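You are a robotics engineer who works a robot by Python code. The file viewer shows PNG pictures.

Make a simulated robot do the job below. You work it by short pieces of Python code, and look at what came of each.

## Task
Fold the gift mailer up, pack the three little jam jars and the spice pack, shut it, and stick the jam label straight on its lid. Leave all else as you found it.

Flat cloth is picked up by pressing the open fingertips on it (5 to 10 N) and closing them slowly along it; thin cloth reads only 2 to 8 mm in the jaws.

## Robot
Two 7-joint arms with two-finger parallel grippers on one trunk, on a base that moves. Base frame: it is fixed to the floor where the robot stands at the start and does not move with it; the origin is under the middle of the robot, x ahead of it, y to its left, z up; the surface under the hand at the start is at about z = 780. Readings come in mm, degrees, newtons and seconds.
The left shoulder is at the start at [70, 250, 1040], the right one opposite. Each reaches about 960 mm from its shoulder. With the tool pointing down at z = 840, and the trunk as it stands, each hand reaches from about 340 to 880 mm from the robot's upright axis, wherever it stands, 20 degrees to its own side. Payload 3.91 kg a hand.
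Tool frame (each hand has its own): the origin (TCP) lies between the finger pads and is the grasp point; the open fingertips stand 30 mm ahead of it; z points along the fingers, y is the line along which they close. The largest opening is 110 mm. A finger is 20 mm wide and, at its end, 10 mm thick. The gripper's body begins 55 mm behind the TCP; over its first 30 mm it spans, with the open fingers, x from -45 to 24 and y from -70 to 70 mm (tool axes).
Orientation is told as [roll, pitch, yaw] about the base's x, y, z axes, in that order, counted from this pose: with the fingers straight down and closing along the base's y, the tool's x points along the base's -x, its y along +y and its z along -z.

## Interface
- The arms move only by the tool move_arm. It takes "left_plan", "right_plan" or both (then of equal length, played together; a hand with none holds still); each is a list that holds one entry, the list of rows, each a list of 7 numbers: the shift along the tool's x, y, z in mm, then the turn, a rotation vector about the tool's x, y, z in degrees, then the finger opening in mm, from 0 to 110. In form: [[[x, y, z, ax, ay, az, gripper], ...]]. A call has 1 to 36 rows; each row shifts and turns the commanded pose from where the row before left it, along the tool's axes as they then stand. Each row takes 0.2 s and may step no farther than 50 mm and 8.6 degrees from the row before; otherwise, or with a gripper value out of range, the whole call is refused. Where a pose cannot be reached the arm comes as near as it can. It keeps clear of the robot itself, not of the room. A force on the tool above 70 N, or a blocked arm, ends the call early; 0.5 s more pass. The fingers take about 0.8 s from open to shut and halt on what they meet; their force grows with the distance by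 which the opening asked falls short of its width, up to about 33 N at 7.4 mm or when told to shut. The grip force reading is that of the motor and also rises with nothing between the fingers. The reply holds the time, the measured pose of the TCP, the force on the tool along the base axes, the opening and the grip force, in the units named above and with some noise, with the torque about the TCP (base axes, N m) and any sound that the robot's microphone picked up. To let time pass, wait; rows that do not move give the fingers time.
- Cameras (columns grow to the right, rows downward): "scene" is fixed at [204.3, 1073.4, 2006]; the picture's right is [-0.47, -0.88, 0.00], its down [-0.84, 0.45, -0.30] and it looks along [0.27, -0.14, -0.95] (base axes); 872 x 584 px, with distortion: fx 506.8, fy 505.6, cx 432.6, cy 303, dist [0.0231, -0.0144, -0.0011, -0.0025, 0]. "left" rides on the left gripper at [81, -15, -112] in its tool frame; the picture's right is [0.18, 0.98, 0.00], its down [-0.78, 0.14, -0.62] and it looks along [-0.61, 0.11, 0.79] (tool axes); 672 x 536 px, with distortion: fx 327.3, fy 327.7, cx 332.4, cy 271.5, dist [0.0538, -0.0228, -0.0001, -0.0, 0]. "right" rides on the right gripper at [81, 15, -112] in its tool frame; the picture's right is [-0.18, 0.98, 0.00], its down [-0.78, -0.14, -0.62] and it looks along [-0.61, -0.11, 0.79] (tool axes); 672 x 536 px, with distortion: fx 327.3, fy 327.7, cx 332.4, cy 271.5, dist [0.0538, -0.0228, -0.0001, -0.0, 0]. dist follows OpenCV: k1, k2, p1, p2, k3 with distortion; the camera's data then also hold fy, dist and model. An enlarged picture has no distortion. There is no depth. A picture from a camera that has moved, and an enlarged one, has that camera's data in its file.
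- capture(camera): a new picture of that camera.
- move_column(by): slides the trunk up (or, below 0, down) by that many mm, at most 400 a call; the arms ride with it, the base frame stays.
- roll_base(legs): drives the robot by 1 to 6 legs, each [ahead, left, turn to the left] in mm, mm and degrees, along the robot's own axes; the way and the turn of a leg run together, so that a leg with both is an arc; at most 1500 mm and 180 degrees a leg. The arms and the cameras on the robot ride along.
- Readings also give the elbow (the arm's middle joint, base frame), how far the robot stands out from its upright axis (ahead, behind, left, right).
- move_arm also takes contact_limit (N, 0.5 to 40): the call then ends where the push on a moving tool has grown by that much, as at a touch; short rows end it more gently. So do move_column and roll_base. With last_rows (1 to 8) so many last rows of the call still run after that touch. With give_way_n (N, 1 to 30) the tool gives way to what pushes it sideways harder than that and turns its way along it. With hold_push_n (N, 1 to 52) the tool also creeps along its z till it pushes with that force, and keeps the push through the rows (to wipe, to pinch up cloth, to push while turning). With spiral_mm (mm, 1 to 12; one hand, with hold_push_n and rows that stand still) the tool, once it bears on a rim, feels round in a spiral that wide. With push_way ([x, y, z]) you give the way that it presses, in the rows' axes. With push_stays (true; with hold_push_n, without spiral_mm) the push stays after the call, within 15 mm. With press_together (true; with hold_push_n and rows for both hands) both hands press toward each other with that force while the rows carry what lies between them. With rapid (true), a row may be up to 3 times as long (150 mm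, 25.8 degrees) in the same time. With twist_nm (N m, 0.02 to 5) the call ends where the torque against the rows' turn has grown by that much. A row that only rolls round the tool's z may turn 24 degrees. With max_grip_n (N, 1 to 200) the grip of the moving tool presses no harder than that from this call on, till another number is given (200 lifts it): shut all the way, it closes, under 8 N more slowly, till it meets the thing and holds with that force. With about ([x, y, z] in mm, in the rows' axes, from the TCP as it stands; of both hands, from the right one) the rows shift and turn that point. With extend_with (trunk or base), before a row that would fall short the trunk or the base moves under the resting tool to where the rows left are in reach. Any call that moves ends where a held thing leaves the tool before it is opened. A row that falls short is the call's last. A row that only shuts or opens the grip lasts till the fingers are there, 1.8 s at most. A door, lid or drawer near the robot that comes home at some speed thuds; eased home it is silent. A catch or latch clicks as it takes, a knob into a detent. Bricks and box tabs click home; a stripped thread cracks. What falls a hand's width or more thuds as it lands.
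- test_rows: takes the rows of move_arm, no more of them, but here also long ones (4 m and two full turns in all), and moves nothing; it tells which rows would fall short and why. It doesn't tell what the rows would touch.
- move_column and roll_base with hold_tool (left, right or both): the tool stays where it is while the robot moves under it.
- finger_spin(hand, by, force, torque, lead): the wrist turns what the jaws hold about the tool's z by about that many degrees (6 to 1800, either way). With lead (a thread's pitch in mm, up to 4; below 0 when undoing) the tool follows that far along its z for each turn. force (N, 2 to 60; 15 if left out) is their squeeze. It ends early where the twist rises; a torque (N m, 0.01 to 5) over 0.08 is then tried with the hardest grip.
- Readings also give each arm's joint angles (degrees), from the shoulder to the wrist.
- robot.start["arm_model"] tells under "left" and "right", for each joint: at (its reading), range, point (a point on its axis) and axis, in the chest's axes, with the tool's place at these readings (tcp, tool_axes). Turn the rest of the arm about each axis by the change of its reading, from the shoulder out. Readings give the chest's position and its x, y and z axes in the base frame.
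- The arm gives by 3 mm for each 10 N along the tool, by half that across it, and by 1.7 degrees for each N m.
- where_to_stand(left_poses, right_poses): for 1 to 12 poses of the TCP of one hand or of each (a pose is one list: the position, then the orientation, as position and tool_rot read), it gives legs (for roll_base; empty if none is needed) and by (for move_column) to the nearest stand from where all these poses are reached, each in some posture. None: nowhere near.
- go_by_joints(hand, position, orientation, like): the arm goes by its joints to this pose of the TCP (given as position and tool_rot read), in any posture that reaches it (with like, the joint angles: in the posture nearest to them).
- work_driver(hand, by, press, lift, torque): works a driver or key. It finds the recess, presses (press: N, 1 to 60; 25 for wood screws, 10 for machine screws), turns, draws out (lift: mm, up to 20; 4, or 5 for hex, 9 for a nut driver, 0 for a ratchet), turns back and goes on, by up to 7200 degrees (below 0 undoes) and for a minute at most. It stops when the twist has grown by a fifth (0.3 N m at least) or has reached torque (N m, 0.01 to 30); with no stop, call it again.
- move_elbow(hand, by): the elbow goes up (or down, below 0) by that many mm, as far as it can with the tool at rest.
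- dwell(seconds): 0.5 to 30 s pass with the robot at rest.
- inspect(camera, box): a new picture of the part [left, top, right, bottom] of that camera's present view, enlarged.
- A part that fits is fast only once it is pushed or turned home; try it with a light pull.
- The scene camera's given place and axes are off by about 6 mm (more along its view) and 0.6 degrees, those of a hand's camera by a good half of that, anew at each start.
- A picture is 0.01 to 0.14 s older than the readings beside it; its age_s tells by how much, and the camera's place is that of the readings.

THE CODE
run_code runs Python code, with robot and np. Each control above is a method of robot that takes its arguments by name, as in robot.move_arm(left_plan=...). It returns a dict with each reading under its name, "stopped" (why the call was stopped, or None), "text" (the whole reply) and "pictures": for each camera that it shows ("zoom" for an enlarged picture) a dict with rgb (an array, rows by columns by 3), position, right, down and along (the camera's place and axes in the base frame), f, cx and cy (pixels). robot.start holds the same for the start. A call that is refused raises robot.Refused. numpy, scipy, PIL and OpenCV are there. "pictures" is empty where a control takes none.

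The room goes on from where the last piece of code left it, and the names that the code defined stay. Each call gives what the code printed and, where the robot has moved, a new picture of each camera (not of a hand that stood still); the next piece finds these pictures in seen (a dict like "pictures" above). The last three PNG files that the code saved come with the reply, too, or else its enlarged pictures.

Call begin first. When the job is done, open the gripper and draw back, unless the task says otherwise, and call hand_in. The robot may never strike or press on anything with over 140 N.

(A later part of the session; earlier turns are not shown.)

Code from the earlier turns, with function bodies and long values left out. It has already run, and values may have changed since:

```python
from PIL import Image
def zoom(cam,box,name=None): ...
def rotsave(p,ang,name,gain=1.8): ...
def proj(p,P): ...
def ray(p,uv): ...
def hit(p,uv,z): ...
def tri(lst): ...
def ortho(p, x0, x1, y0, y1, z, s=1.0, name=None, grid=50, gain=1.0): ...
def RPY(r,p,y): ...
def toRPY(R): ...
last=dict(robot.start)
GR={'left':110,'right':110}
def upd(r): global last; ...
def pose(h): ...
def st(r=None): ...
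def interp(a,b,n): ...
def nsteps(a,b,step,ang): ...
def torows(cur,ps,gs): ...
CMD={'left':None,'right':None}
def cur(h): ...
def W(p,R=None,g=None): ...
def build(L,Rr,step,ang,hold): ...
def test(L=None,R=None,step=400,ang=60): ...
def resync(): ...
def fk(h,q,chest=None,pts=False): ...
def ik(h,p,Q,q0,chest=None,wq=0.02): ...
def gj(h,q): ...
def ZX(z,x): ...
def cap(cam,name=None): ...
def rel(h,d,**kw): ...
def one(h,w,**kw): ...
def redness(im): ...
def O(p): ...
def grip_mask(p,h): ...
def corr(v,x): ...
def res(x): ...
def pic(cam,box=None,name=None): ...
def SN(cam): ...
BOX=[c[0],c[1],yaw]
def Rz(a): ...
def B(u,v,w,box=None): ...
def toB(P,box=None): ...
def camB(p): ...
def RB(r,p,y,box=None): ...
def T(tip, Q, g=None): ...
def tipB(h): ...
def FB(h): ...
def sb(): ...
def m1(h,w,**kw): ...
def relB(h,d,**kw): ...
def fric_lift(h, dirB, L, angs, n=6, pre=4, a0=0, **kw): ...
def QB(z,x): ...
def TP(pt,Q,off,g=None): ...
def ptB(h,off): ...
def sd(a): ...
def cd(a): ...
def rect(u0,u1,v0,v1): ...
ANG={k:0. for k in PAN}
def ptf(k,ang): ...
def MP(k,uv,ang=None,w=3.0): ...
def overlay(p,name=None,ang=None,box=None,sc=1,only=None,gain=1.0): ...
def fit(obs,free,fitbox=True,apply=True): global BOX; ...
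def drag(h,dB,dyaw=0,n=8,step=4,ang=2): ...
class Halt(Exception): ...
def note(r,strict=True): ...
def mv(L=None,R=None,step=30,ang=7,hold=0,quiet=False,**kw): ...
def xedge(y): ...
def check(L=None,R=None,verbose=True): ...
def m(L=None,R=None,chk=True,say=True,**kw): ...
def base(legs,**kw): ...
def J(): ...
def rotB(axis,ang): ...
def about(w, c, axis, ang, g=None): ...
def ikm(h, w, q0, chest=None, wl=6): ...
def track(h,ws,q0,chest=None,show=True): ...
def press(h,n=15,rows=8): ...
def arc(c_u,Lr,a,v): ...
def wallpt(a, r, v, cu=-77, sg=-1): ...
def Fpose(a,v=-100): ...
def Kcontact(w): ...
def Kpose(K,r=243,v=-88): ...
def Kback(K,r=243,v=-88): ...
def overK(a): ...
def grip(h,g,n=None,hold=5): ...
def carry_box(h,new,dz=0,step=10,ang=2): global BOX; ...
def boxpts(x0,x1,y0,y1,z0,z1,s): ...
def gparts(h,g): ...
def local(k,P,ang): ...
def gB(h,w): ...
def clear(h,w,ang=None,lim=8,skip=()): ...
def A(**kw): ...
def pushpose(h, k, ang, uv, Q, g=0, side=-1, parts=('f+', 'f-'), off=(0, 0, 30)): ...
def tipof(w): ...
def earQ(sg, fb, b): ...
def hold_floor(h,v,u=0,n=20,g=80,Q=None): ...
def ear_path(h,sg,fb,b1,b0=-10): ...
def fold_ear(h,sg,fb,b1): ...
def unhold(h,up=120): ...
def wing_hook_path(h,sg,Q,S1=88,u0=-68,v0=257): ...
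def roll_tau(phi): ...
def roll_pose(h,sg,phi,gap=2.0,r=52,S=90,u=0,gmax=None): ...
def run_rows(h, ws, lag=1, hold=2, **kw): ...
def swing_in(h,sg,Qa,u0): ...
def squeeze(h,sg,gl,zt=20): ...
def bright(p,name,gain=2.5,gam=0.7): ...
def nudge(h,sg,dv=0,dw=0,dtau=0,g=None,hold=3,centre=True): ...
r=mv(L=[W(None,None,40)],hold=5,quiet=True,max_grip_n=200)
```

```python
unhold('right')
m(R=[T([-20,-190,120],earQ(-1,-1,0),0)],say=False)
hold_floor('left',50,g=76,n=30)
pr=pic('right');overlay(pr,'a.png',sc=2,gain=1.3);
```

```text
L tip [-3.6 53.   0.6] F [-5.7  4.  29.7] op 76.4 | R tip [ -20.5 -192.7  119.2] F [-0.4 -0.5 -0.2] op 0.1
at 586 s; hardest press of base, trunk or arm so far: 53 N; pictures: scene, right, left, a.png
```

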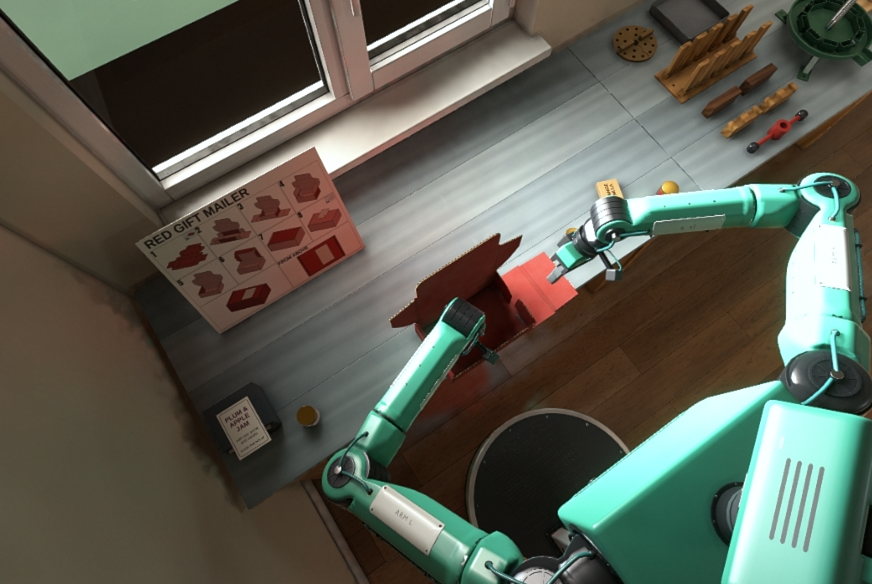

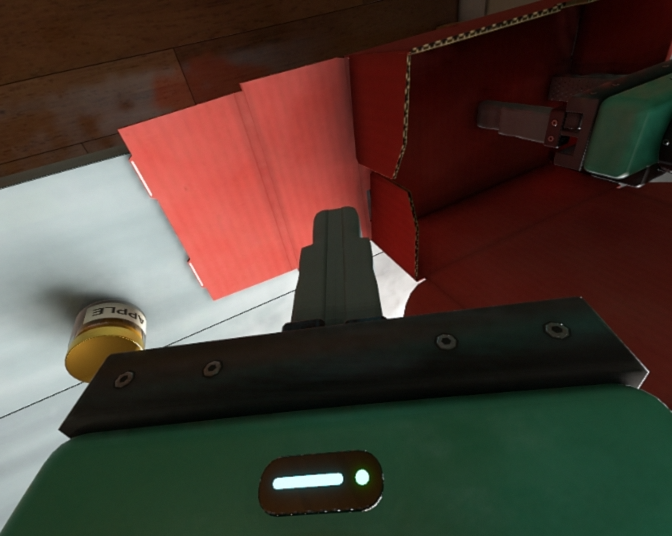

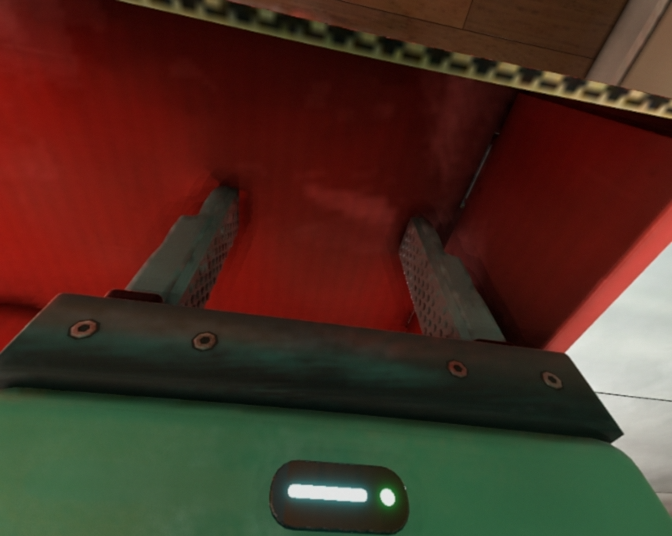

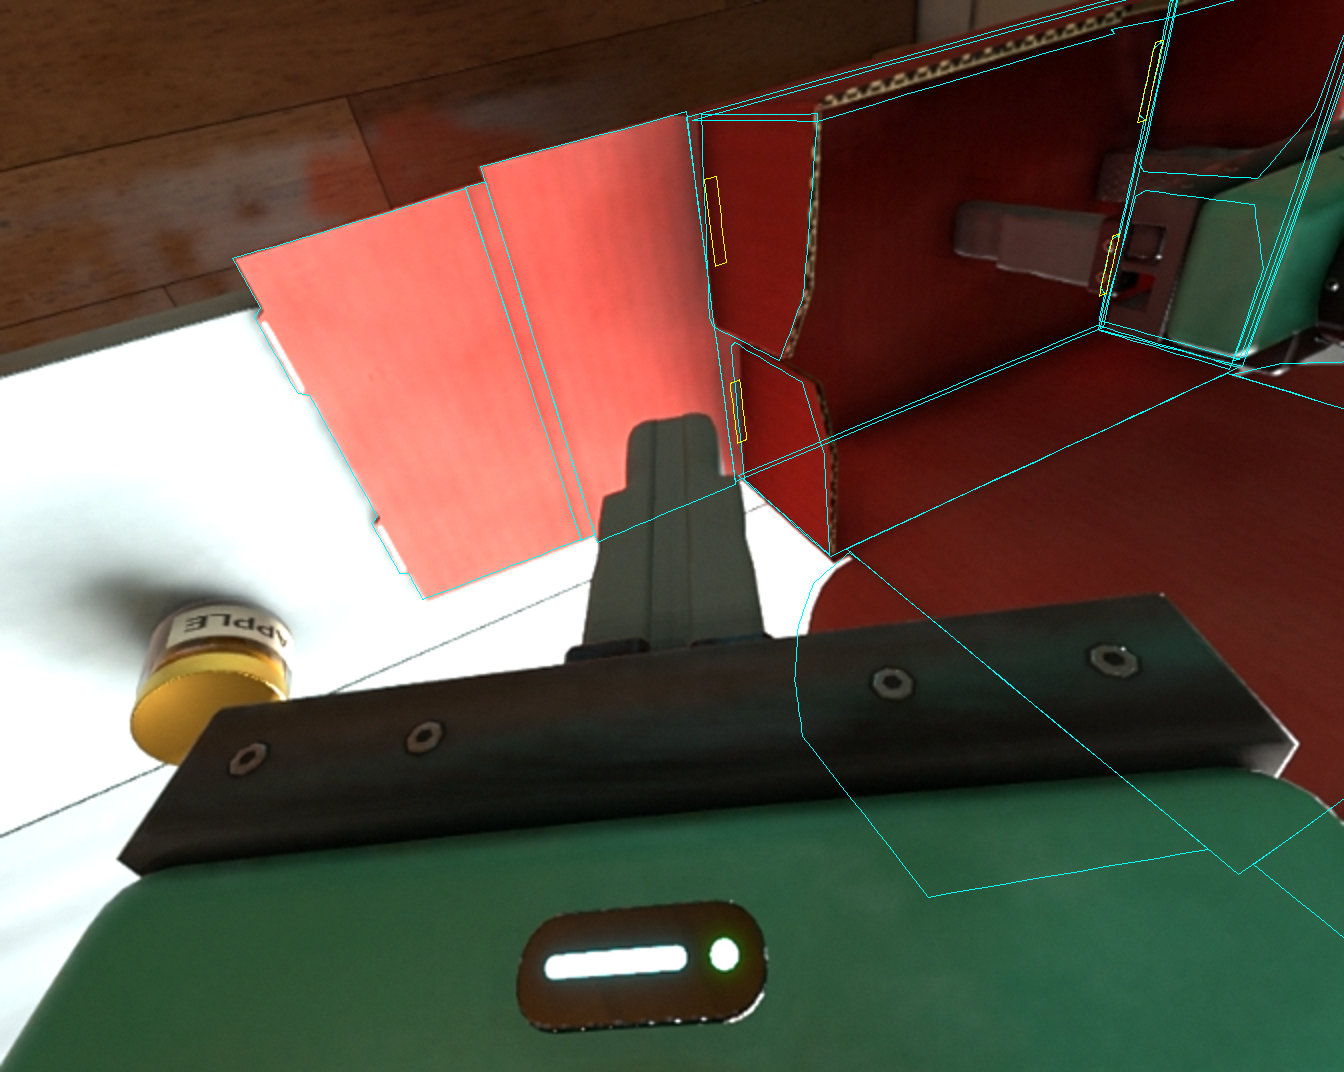

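```python
ANG.update(eFr=85,eKr=93,F=88.5)
def wing_hook_path(h,sg,Q,S1=88,u0=-68,v0=257):
    s='l' if sg>0 else 'r'
    w0=pushpose(h,'I'+s,A(**{'S'+s:0}),(u0,sg*v0),Q); t=tipof(w0)
    pre=[T(t+[-55,0,80],Q,0),T(t+[-28,0,-6],Q,0),T(t+[0,0,-6],Q,0)]
    ws=[]
    for S in [0,4,8,12,16]+list(range(20,int(S1)-2,6))+[S1]:
        a=A(**{'S'+s:S}); uu=u0+(-60-u0)*np.clip((S-16)/50,0,1)
        w=pushpose(h,'I'+s,a,(uu,sg*v0),Q); c=clear(h,w,a,lim=4,skip=['I'+s])
        if c: print(' near',S,c)
        ws.append(w)
    return pre,ws
Q=RB(0,-45,30); pre,ws=wing_hook_path('right',-1,Q,u0=-71.5)
if not check(R=[T([-60,-260,130],earQ(-1,-1,0))]+pre+ws): raise Halt()
m(R=[T([-60,-260,130],earQ(-1,-1,0))]+pre[:2],say=False,hold=1); CMD['right']=None
r=m(R=pre[2:],step=5,contact_limit=4,hold=1)
if r['stopped']: raise Halt('touch')
m(R=ws[:7],step=6,hold=2)
```

```text
L tip [-3.4 52.8  0.6] F [-4.   2.5 29. ] op 76.4 | R tip [ -70.9 -257.6  -25. ] F [-0.   0.6 -0.4] op 0.1
  L tip [-3.1 52.7  0.6] F [-3.9  4.1 28.4] op 76.4 | R tip [ -68.  -251.2   47.3] F [-1.5 -0.7 -0.2] op 0.1
at 597 s; hardest press of base, trunk or arm so far: 53 N; pictures: scene, right
```

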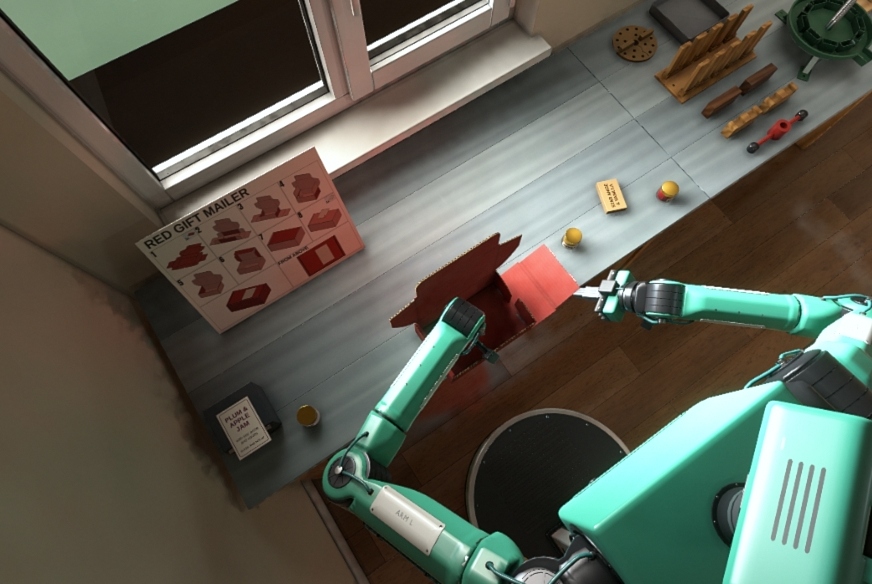

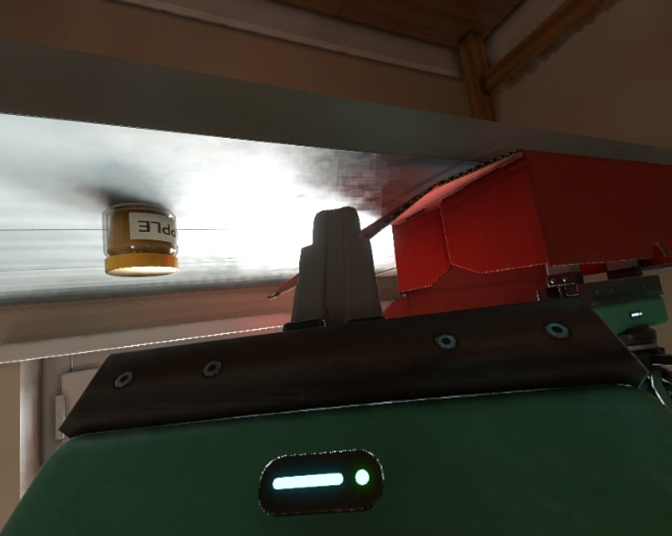

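```python
m(R=ws[7:],step=8,hold=2)
ps_=pic('scene',[380,220,580,400]);overlay(ps_,'b.png',ang=A(Sr=85,Tr=5,Ir=4));J()
```

```text
L tip [-4.2 53.3  1.4] F [-3.4  2.5 28.2] op 76.4 | R tip [ -60.  -141.3  138.1] F [ 0.5 -0.4  0.3] op 0.1
L [52.2, 25.5, -78.2, 98.0, -124.1, 88.8, -110.3] [253.8, 1204.4, 1019.9] 
R [9.5, 40.0, -37.6, 139.5, -160.6, 74.4, -151.7] [118.6, 284.4, 934.2] chest [-71.1, 764.8, 1244.7]
at 602 s; hardest press of base, trunk or arm so far: 53 N; pictures: scene, right, b.png
```

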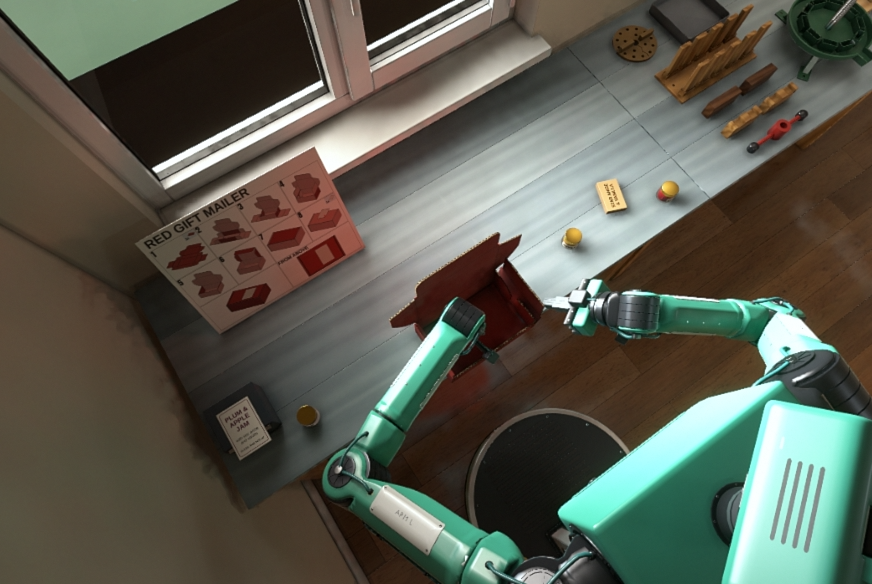

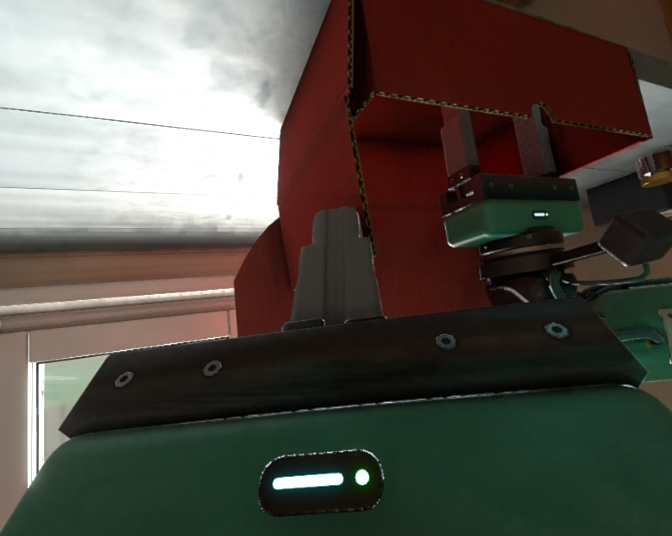

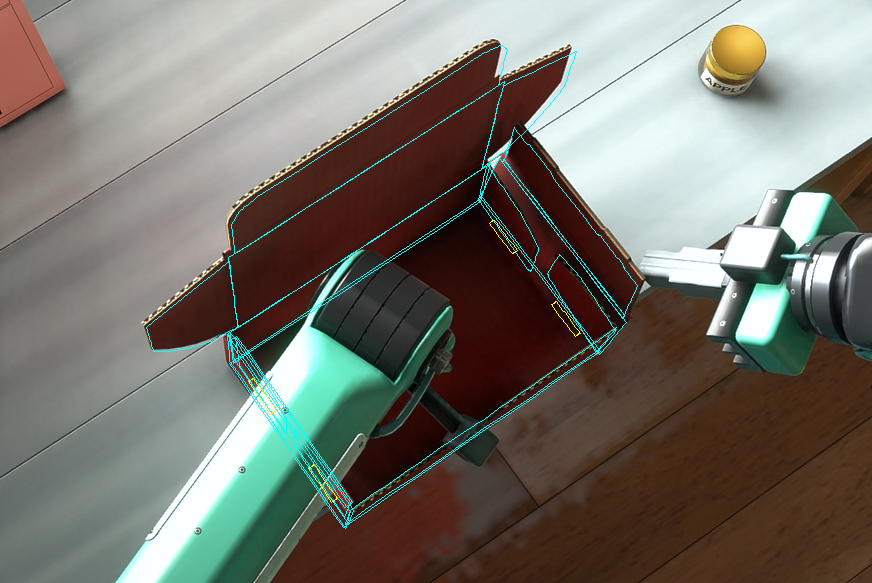

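```python
BOX=[*B(1.2,0.8,0)[:2],BOX[2]+0.5]
r=upd(robot.move_elbow(hand='right',by=110));CMD['right']=None;note(r)
ws=swing_in('right',-1,Q,tipB('right')[0])
run_rows('right',ws); CMD['right']=None
ws=[roll_pose('right',-1,phi,gmax=g)[0] for phi,g in zip(np.linspace(5,25,12),np.linspace(6,72,12))]
run_rows('right',ws)
ws=[roll_pose('right',-1,phi,gmax=72)[0] for phi in (30,35,40,45,50)]+[roll_pose('right',-1,phi,gmax=68)[0] for phi in (55,60)]
run_rows('right',ws)
ws=[roll_pose('right',-1,phi,gmax=68)[0] for phi in (65,70,75,80,85,90,95)]
run_rows('right',ws)
overlay(pic('right'),'a.png',ang=A(Sr=90,Tr=47,Ir=47),only=['Sr','Tr','Ir','F'])
if abs(FB('right')).max()>7: raise Halt('force')
ws=[roll_pose('right',-1,phi)[0] for phi in (100,105,110,115,120)]
run_rows('right',ws)
overlay(pic('right'),'b.png',ang=A(Sr=90,Tr=60,Ir=60),only=['Sr','Tr','Ir','F'],sc=2);
```

```text
L tip [-4.8 52.6  1.4] F [-2.8  1.8 27.4] op 76.4 | R tip [   0.8 -134.8  134.7] F [0.  0.  0.5] op 0.1
  L tip [-4.8 52.5  1.4] F [-3.   2.3 28.6] op 76.4 | R tip [  -0.4 -129.4  100.6] F [-0.8 -1.3  1.5] op 71.3
  L tip [-4.7 52.5  1.4] F [-2.8  1.1 28.9] op 76.4 | R tip [   0.2 -101.9   85.5] F [-0.3 -2.3  1.5] op 67.8
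  L tip [-4.7 52.5  1.4] F [-3.   0.1 28.7] op 76.4 | R tip [  0.1 -98.8  63.8] F [0.9 0.6 1.6] op 67.9
  L tip [-4.7 52.5  1.4] F [-2.2  1.4 28.8] op 76.4 | R tip [ -1.1 -97.3  46.8] F [-0.4  0.4  0.7] op 59.1
at 617 s; hardest press of base, trunk or arm so far: 53 N; pictures: scene, right, a.png, b.png
```

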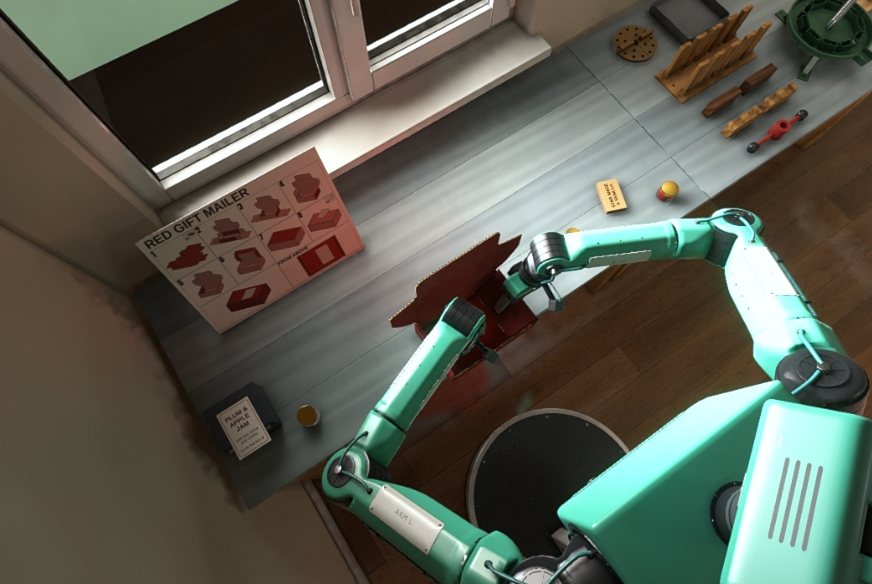

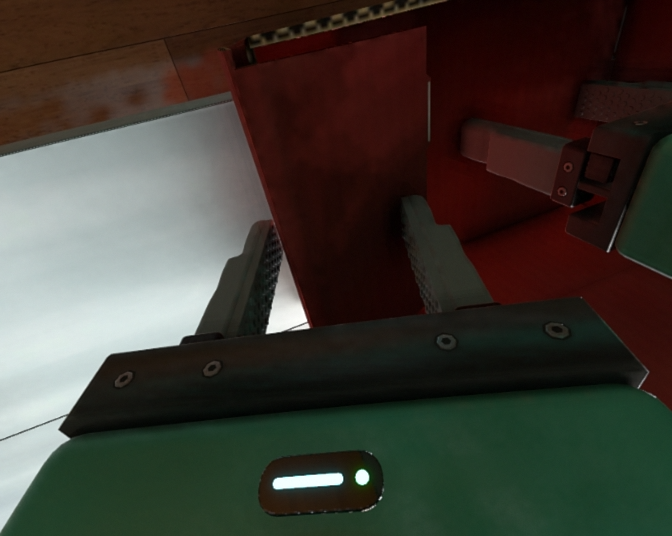

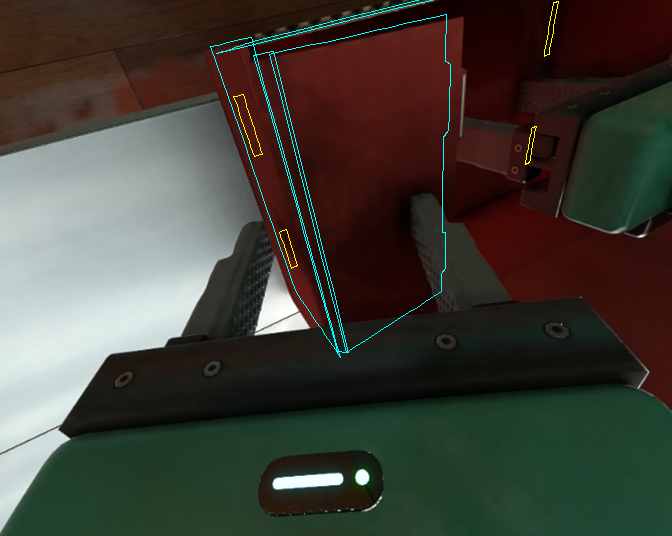

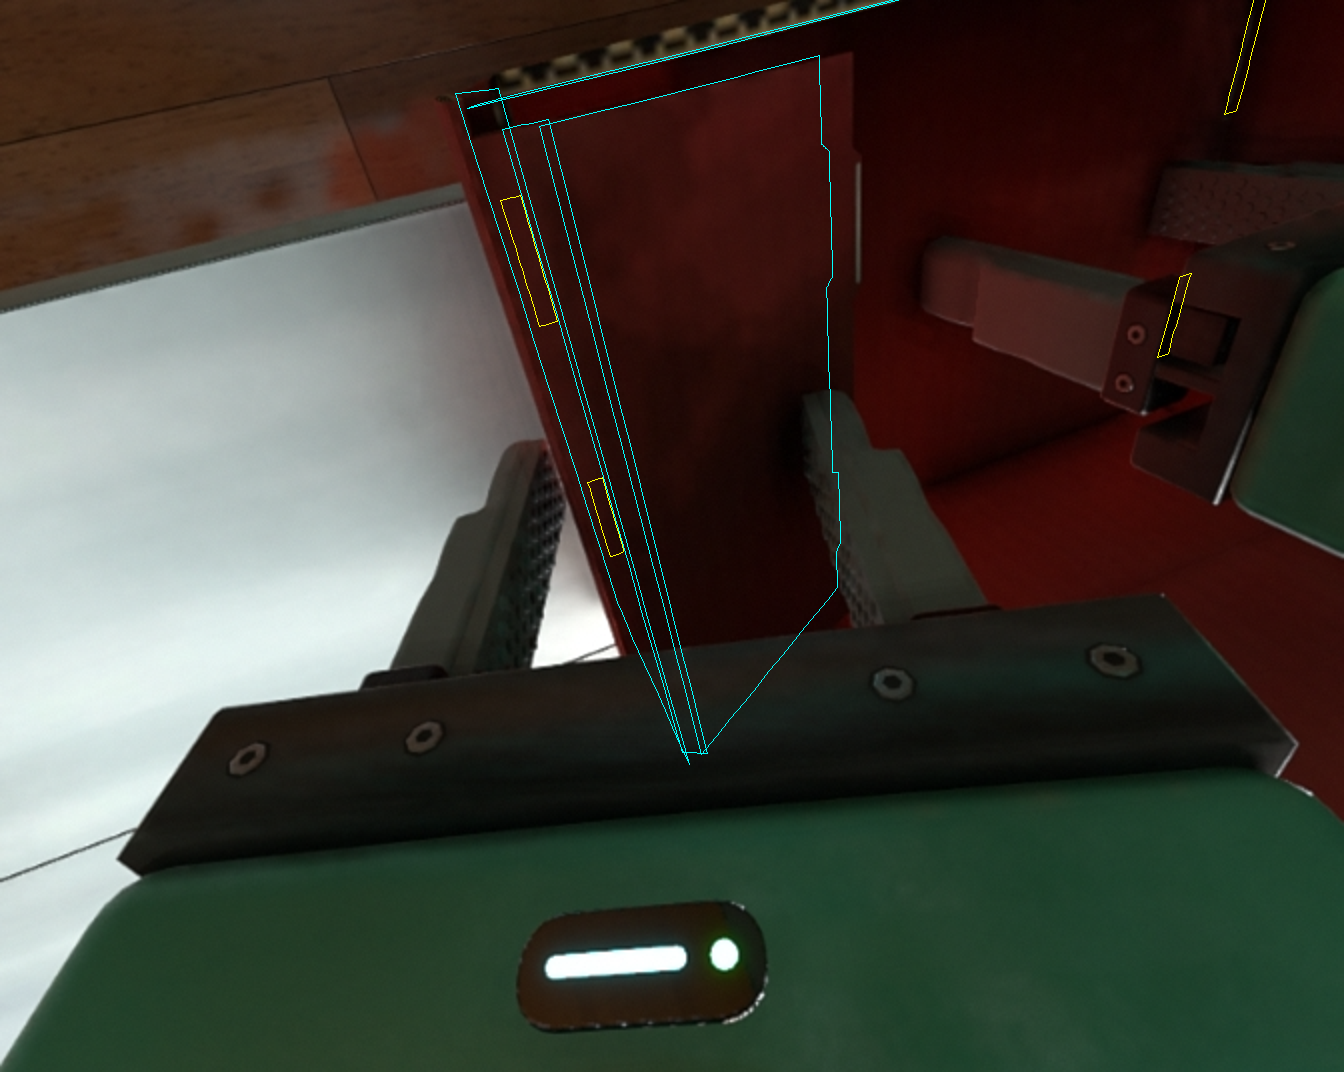

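```python
def roll_tau(phi): return float(np.interp(phi,[0,50,90,135,162,180],[50,50,28,15,2,0]))
for ph in ((125,130,135,140,145),(150,155),(159,163)):
    ws=[roll_pose('right',-1,phi,r=55)[0] for phi in ph]
    r=run_rows('right',ws,max_grip_n=200); print(ph,GR['right'],last['right_grip_force'])
nudge('right',-1,dv=-1.5,dw=0.5,g=23.5)
nudge('right',-1,dv=-1.5,dw=1,dtau=1.5,g=19)
nudge('right',-1,dv=-1.5,dw=1,dtau=1.5,g=14)
nudge('right',-1,dv=-1,dw=0.5,dtau=1,g=10)
```

```text
L tip [-4.7 52.5  1.4] F [-2.1  0.2 28.5] op 76.4 | R tip [  -0.1 -102.6   31. ] F [1.1 1.8 2.3] op 44.0
(125, 130, 135, 140, 145) 43.63914413533088 0.5
  L tip [-4.7 52.5  1.4] F [-2.6 -0.  29. ] op 76.3 | R tip [   0.2 -105.3   28.1] F [-0.3  1.6  1.3] op 35.6
(150, 155) 35.09157264938747 1.7
  L tip [-4.6 52.4  1.4] F [-2.   1.2 28.9] op 76.3 | R tip [   0.1 -111.5   25.6] F [-1.   1.7  1.3] op 28.0
(159, 163) 27.95320095798254 0.9
tip [  -0.  -112.    25.6] F [0.3 4.4 1.1] op 24.5 grip 3.6 tau 2.5 other F [-2.2 -0.6 28.6]
tip [   0.4 -111.2   26.3] F [ 2.2  3.2 -0.6] op 21.3 grip 11.5 tau 3.9 other F [-2.1  0.  29.4]
tip [  -1.1 -115.1   27.7] F [-1.3 -1.2 -0.7] op 17.3 grip 16.6 tau 5.1 other F [-2.4  0.7 28.7]
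tip [  -1.3 -115.7   28.3] F [-0.6 -0.8 -1.4] op 14.6 grip 21.0 tau 6.3 other F [-1.8  1.8 27.8]
at 627 s; hardest press of base, trunk or arm so far: 53 N; pictures: scene, right
```

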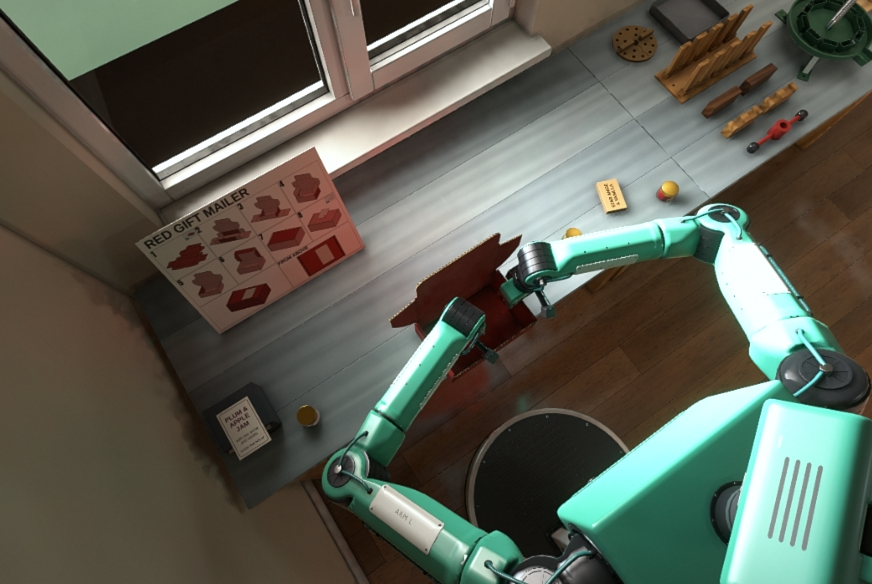

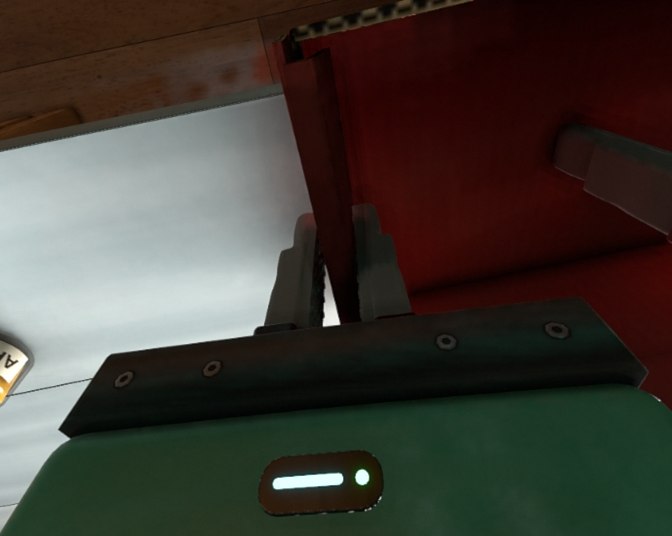

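```python
nudge('right',-1,dv=-1,dw=0.3,dtau=-3,g=6)
nudge('right',-1,dv=-1,dw=0.2,dtau=-3.2,g=0)
nudge('right',-1)
if last['right_opening']>10.5: raise Halt('not shut')
r=mv(R=[W(None,None,0)],hold=4,quiet=True,max_grip_n=12);note(r);print(last['right_opening'],last['right_grip_force'])
for i in range(7):
    r=nudge('right',-1,dw=-2.5)
    if FB('right')[2]>32: break
bright(pic('right',[220,0,420,160]),'a.png',2)
```

```text
tip [  -1.3 -115.6   27.5] F [ 0.   0.9 -6. ] op 14.4 grip 20.2 tau 3.4 other F [-1.8  1.  28.7]
tip [   0.2 -118.3   28.8] F [ 2.  -2.7 -1.8] op 8.5 grip 19.5 tau -0.3 other F [-2.9  1.7 29.5]
tip [   0.2 -118.3   28.8] F [ 1.5 -1.4 -1.2] op 8.5 grip 18.8 tau -0.3 other F [-1.8  1.5 29.1]
8.5 19.2
tip [   0.2 -118.3   28.8] F [-1.6 -3.7  5. ] op 8.5 grip 18.9 tau -0.4 other F [-0.9  3.  29.7]
tip [   0.2 -118.3   28.8] F [-1.1 -2.9  9.1] op 8.5 grip 19.2 tau -0.4 other F [-1.1  2.2 31.4]
tip [   0.2 -118.2   28.7] F [-0.2 -4.4 16. ] op 8.5 grip 19.6 tau -0.4 other F [-1.5  2.8 30.5]
tip [  -0.9 -118.6   28.6] F [-2.  -2.2 18. ] op 8.6 grip 19.1 tau -0.4 other F [ 0.   2.7 30.3]
  ! heard: click, click
tip [  -0.9 -118.6   28.3] F [-2.4 -2.1 25.5] op 9.0 grip 19.5 tau -0.4 other F [-0.3  1.8 29.6]
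tip [  -0.3 -119.1   25.8] F [-4.1 -2.6 28.6] op 9.1 grip 20.2 tau -0.2 other F [ 1.5  1.9 29.4]
tip [   0.1 -119.1   25.1] F [-1.  -1.8 30.8] op 9.1 grip 19.9 tau -0.2 other F [ 0.7  1.6 29.9]
at 639 s; hardest press of base, trunk or arm so far: 53 N; pictures: scene, right, a.png
```

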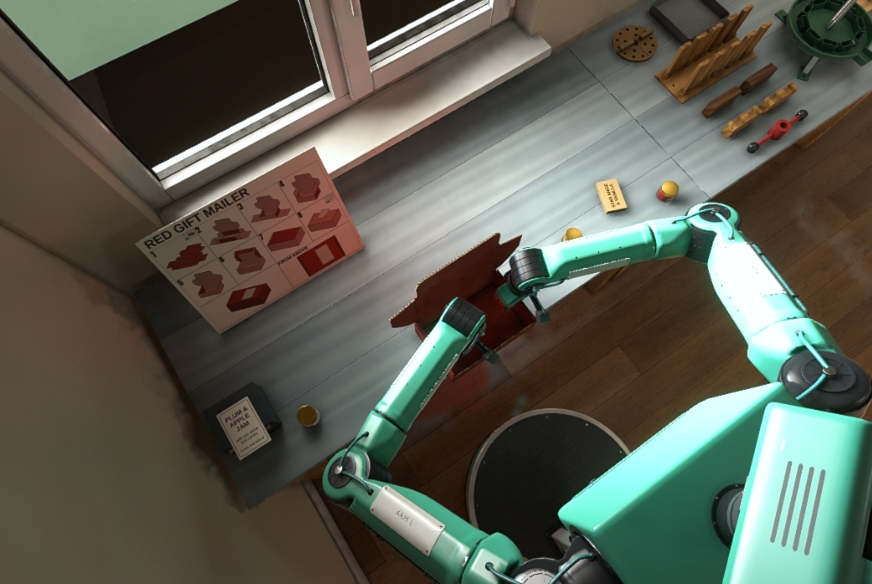

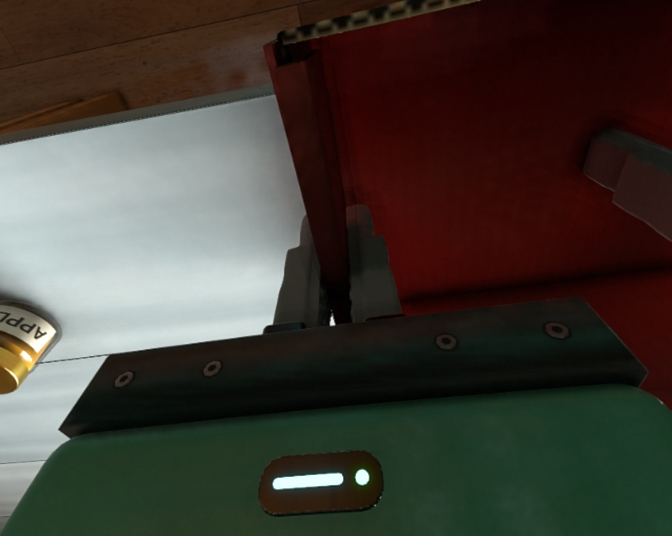

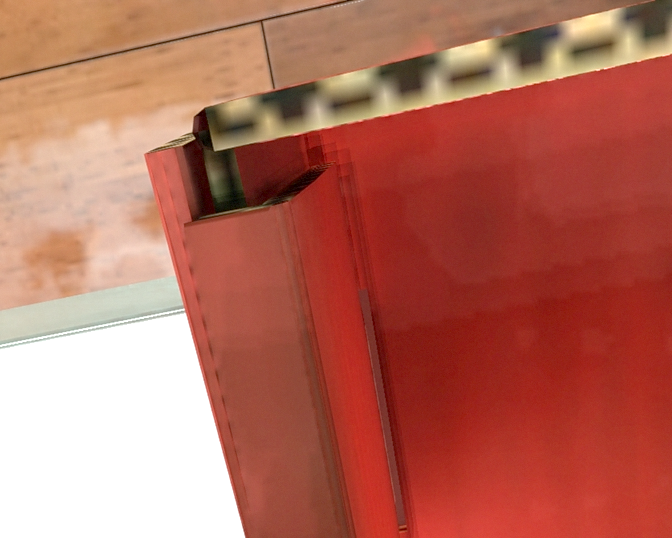

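```python
nudge('right',-1,dw=5);nudge('right',-1,dw=3.5)
r=mv(R=[W(None,None,40)],hold=5,quiet=True,max_grip_n=200);note(r);CMD['right']=None
ANG.update(Sr=90,Tr=90,Ir=90,eFr=90,eKr=90)
bright(pic('left',[0,150,200,330]),'b.png',2)
unhold('left'); m(L=[T([-40,250,200],RB(0,0,0))],say=False)
m(R=[T([0,-118,110],RB(0,0,0))],step=15,hold=1)
m(R=[T([-76,0,130],RB(0,0,-90))],hold=2)
pr=pic('right');overlay(pr,'a.png',sc=2,gain=1.5,only=['F','K','Tr','Tl','floor']);
```

```text
tip [   0.1 -119.2   25. ] F [-0.7 -1.9 21.4] op 9.0 grip 19.7 tau -0.2 other F [-0.9  2.9 29.3]
tip [   0.2 -119.3   25.1] F [ 1.   1.3 11.4] op 9.0 grip 20.0 tau 0.0 other F [-0.1  1.4 29.7]
  L tip [-38.2 251.4 200.9] F [ 0.4  0.5 -0.2] op 76.2 | R tip [  -0.7 -119.1  110.8] F [0.1 0.3 0.3] op 40.1
  L tip [-38.2 251.7 200.8] F [-0.8 -0.1 -0.5] op 76.2 | R tip [-77.   -1.4 130.5] F [-0.7  0.8  0. ] op 40.1
at 656 s; hardest press of base, trunk or arm so far: 53 N; pictures: scene, right, left, b.png, a.png
```

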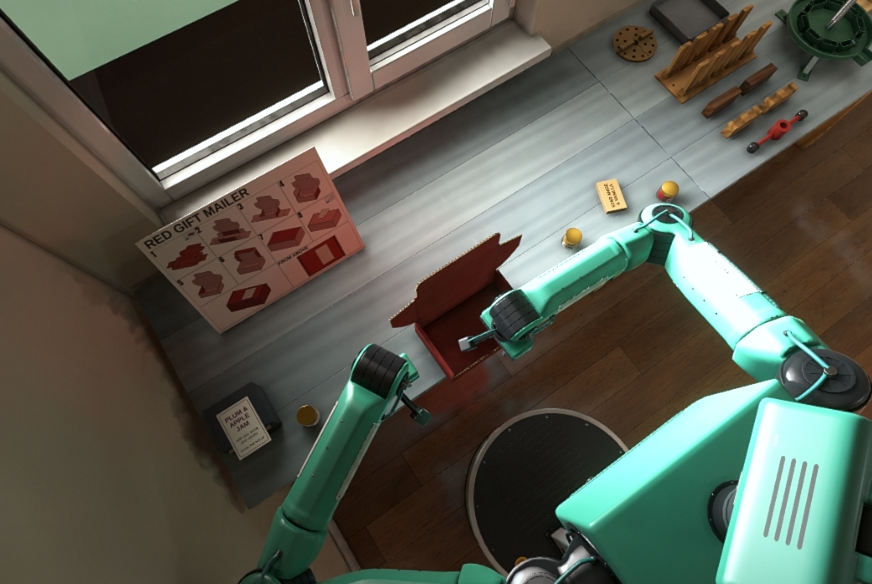

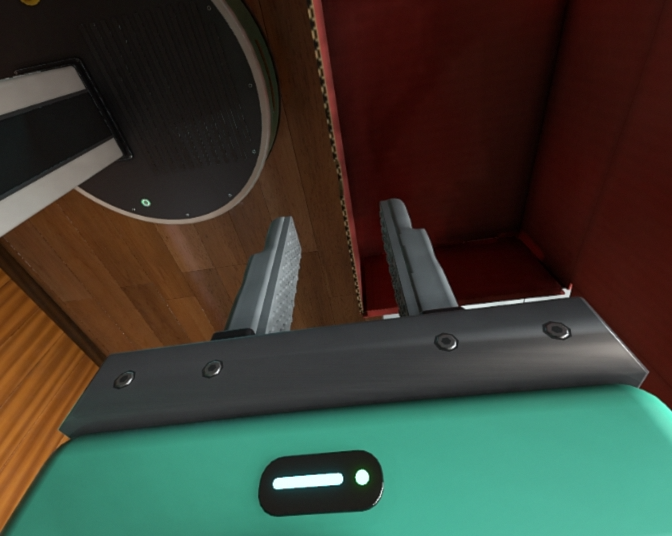

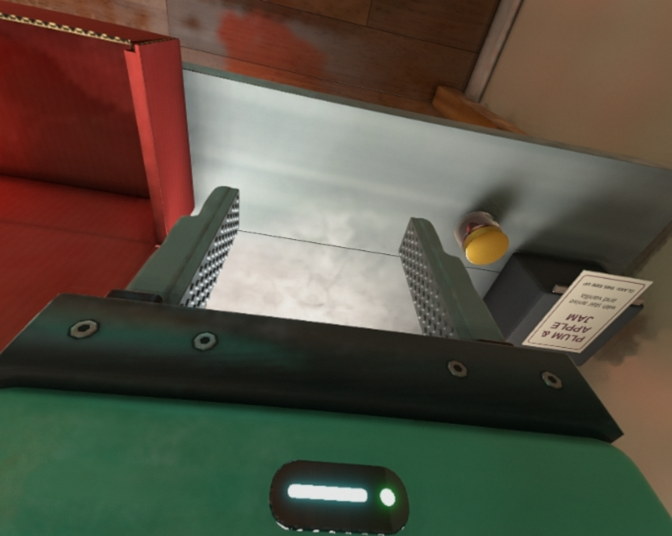

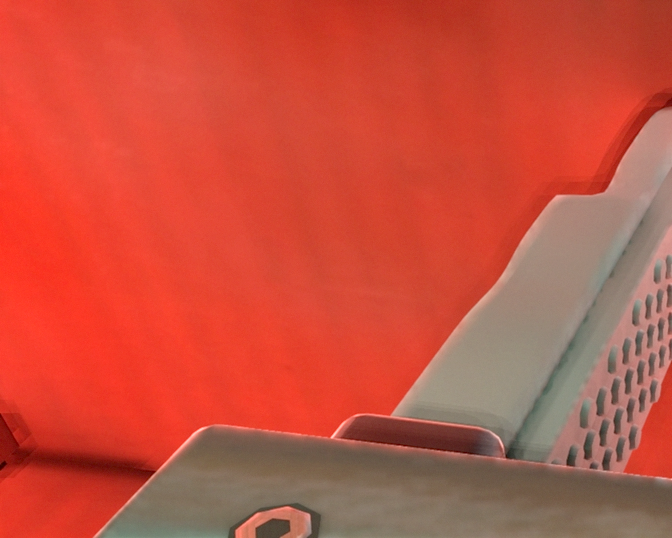

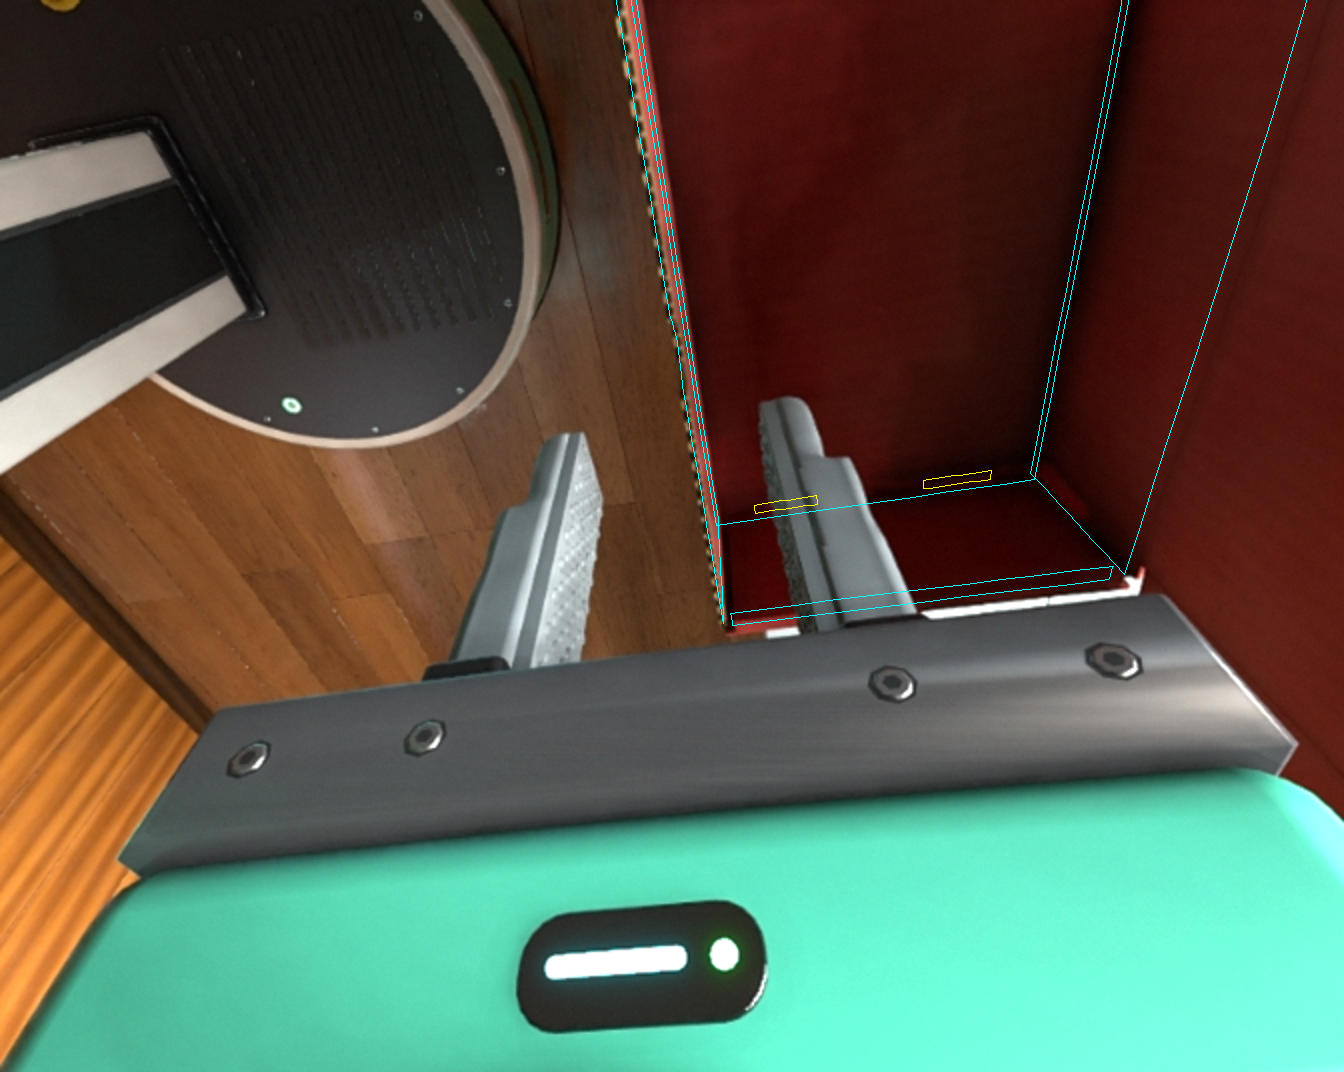

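```python
QG=RB(0,0,-90)
m(R=[T([-77,0,15],QG)],step=12,hold=1)
grip('right',0,15)
carry_box('right',[525,835,6])
grip('right',40,200); CMD['right']=None
relB('right',[0,0,110],step=20,hold=1)
m(R=[W([540,470,960],RPY(0,0,0),80)],hold=2)
m(L=[W([640,1130,1010],RPY(0,-35,6))],hold=2)
pl=pic('left');pr=pic('right');J()
```

```text
L tip [-38.1 251.8 200.8] F [-0.5  0.1 -0.3] op 76.2 | R tip [-78.9  -1.8  16.3] F [-0.7  0.1 -0.5] op 40.1
  L tip [-38.3 251.8 200.8] F [ 1.  -0.2  0.9] op 76.2 | R tip [-78.3  -1.9  16.8] F [-0.3  0.9  0.6] op 2.6
  grip 2.6 17.0
  L tip [-38.3 251.7 200.9] F [ 0.7  0.2 -0.5] op 76.2 | R tip [ 5.9 -5.4 16.4] F [-0.9  0.6  1.9] op 2.9
  L tip [-123.6  255.3  200.8] F [ 0.4 -1.   0.3] op 76.2 | R tip [-78.   -0.7  15.4] F [-0.2 -1.  -0.2] op 39.8
  grip 39.8 0.0
  L tip [-123.8  255.3  200.8] F [ 0.8  0.2 -0.6] op 76.2 | R tip [-78.9  -0.9 126.4] F [ 0.2 -0.1  0.5] op 39.8
  L tip [-125.3  254.4  202. ] F [ 0.5  0.5 -0.7] op 76.2 | R tip [ -21.9 -362.1  150.2] F [0.8 0.1 0.5] op 79.7
  L tip [162.3 282.6 204.6] F [ 0.4 -0.2 -0.3] op 76.2 | R tip [ -22.2 -362.4  150. ] F [-0.   0.6  0.4] op 79.7
L [64.2, 44.7, -63.2, 91.3, -131.7, 71.6, -136.4] [218.7, 1313.9, 1122.7] 
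R [71.4, 58.7, -78.6, 100.4, -100.3, 87.3, -133.2] [271.8, 214.0, 1175.6] chest [-66.7, 765.6, 1243.0]
at 675 s; hardest press of base, trunk or arm so far: 53 N; pictures: scene, right, left
```

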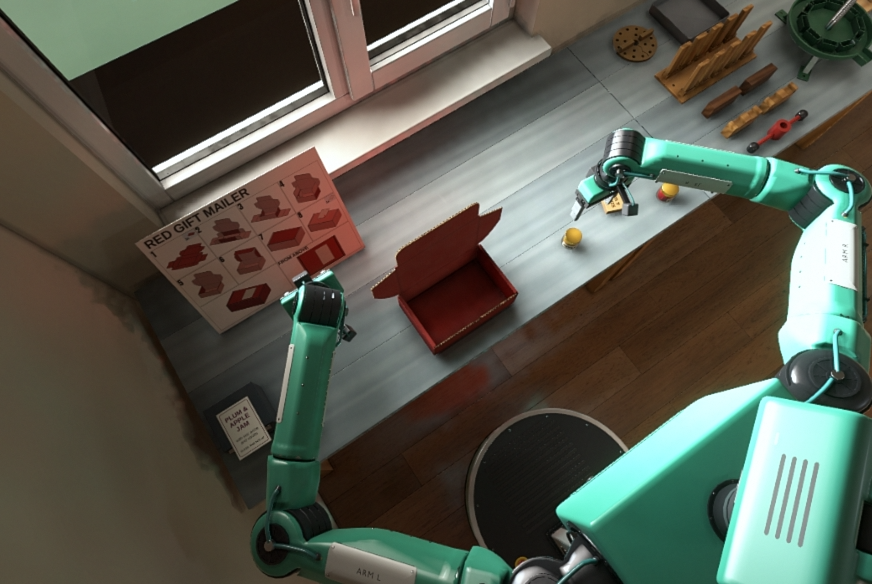

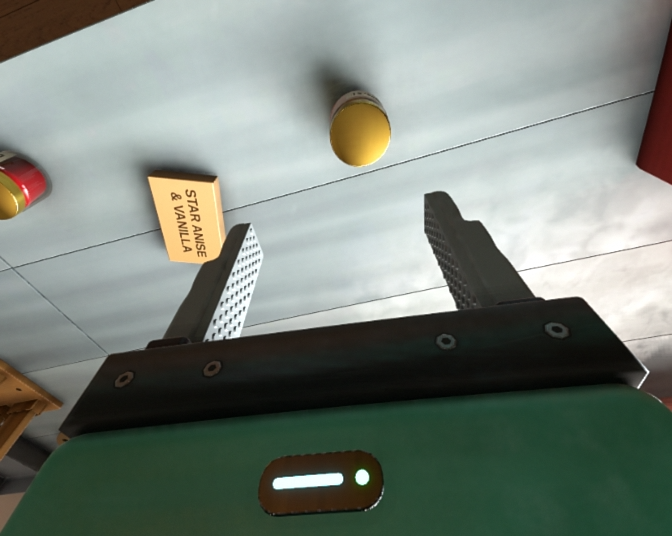

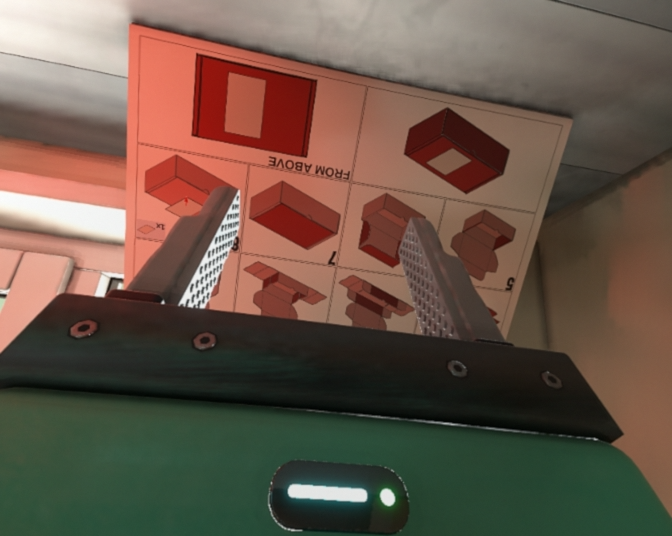

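```python
pb=pic('left',[175,35,335,175]); Image.fromarray(pb['rgb'][::-1,::-1]).resize((1344,1072),Image.BICUBIC).save('a.png')
p1=pic('right',[130,70,410,290],'b.png')
p2=pic('scene',[550,160,700,262],'c.png')
```

```text
at 675 s; hardest press of base, trunk or arm so far: 53 N; pictures: a.png, b.png, c.png
```

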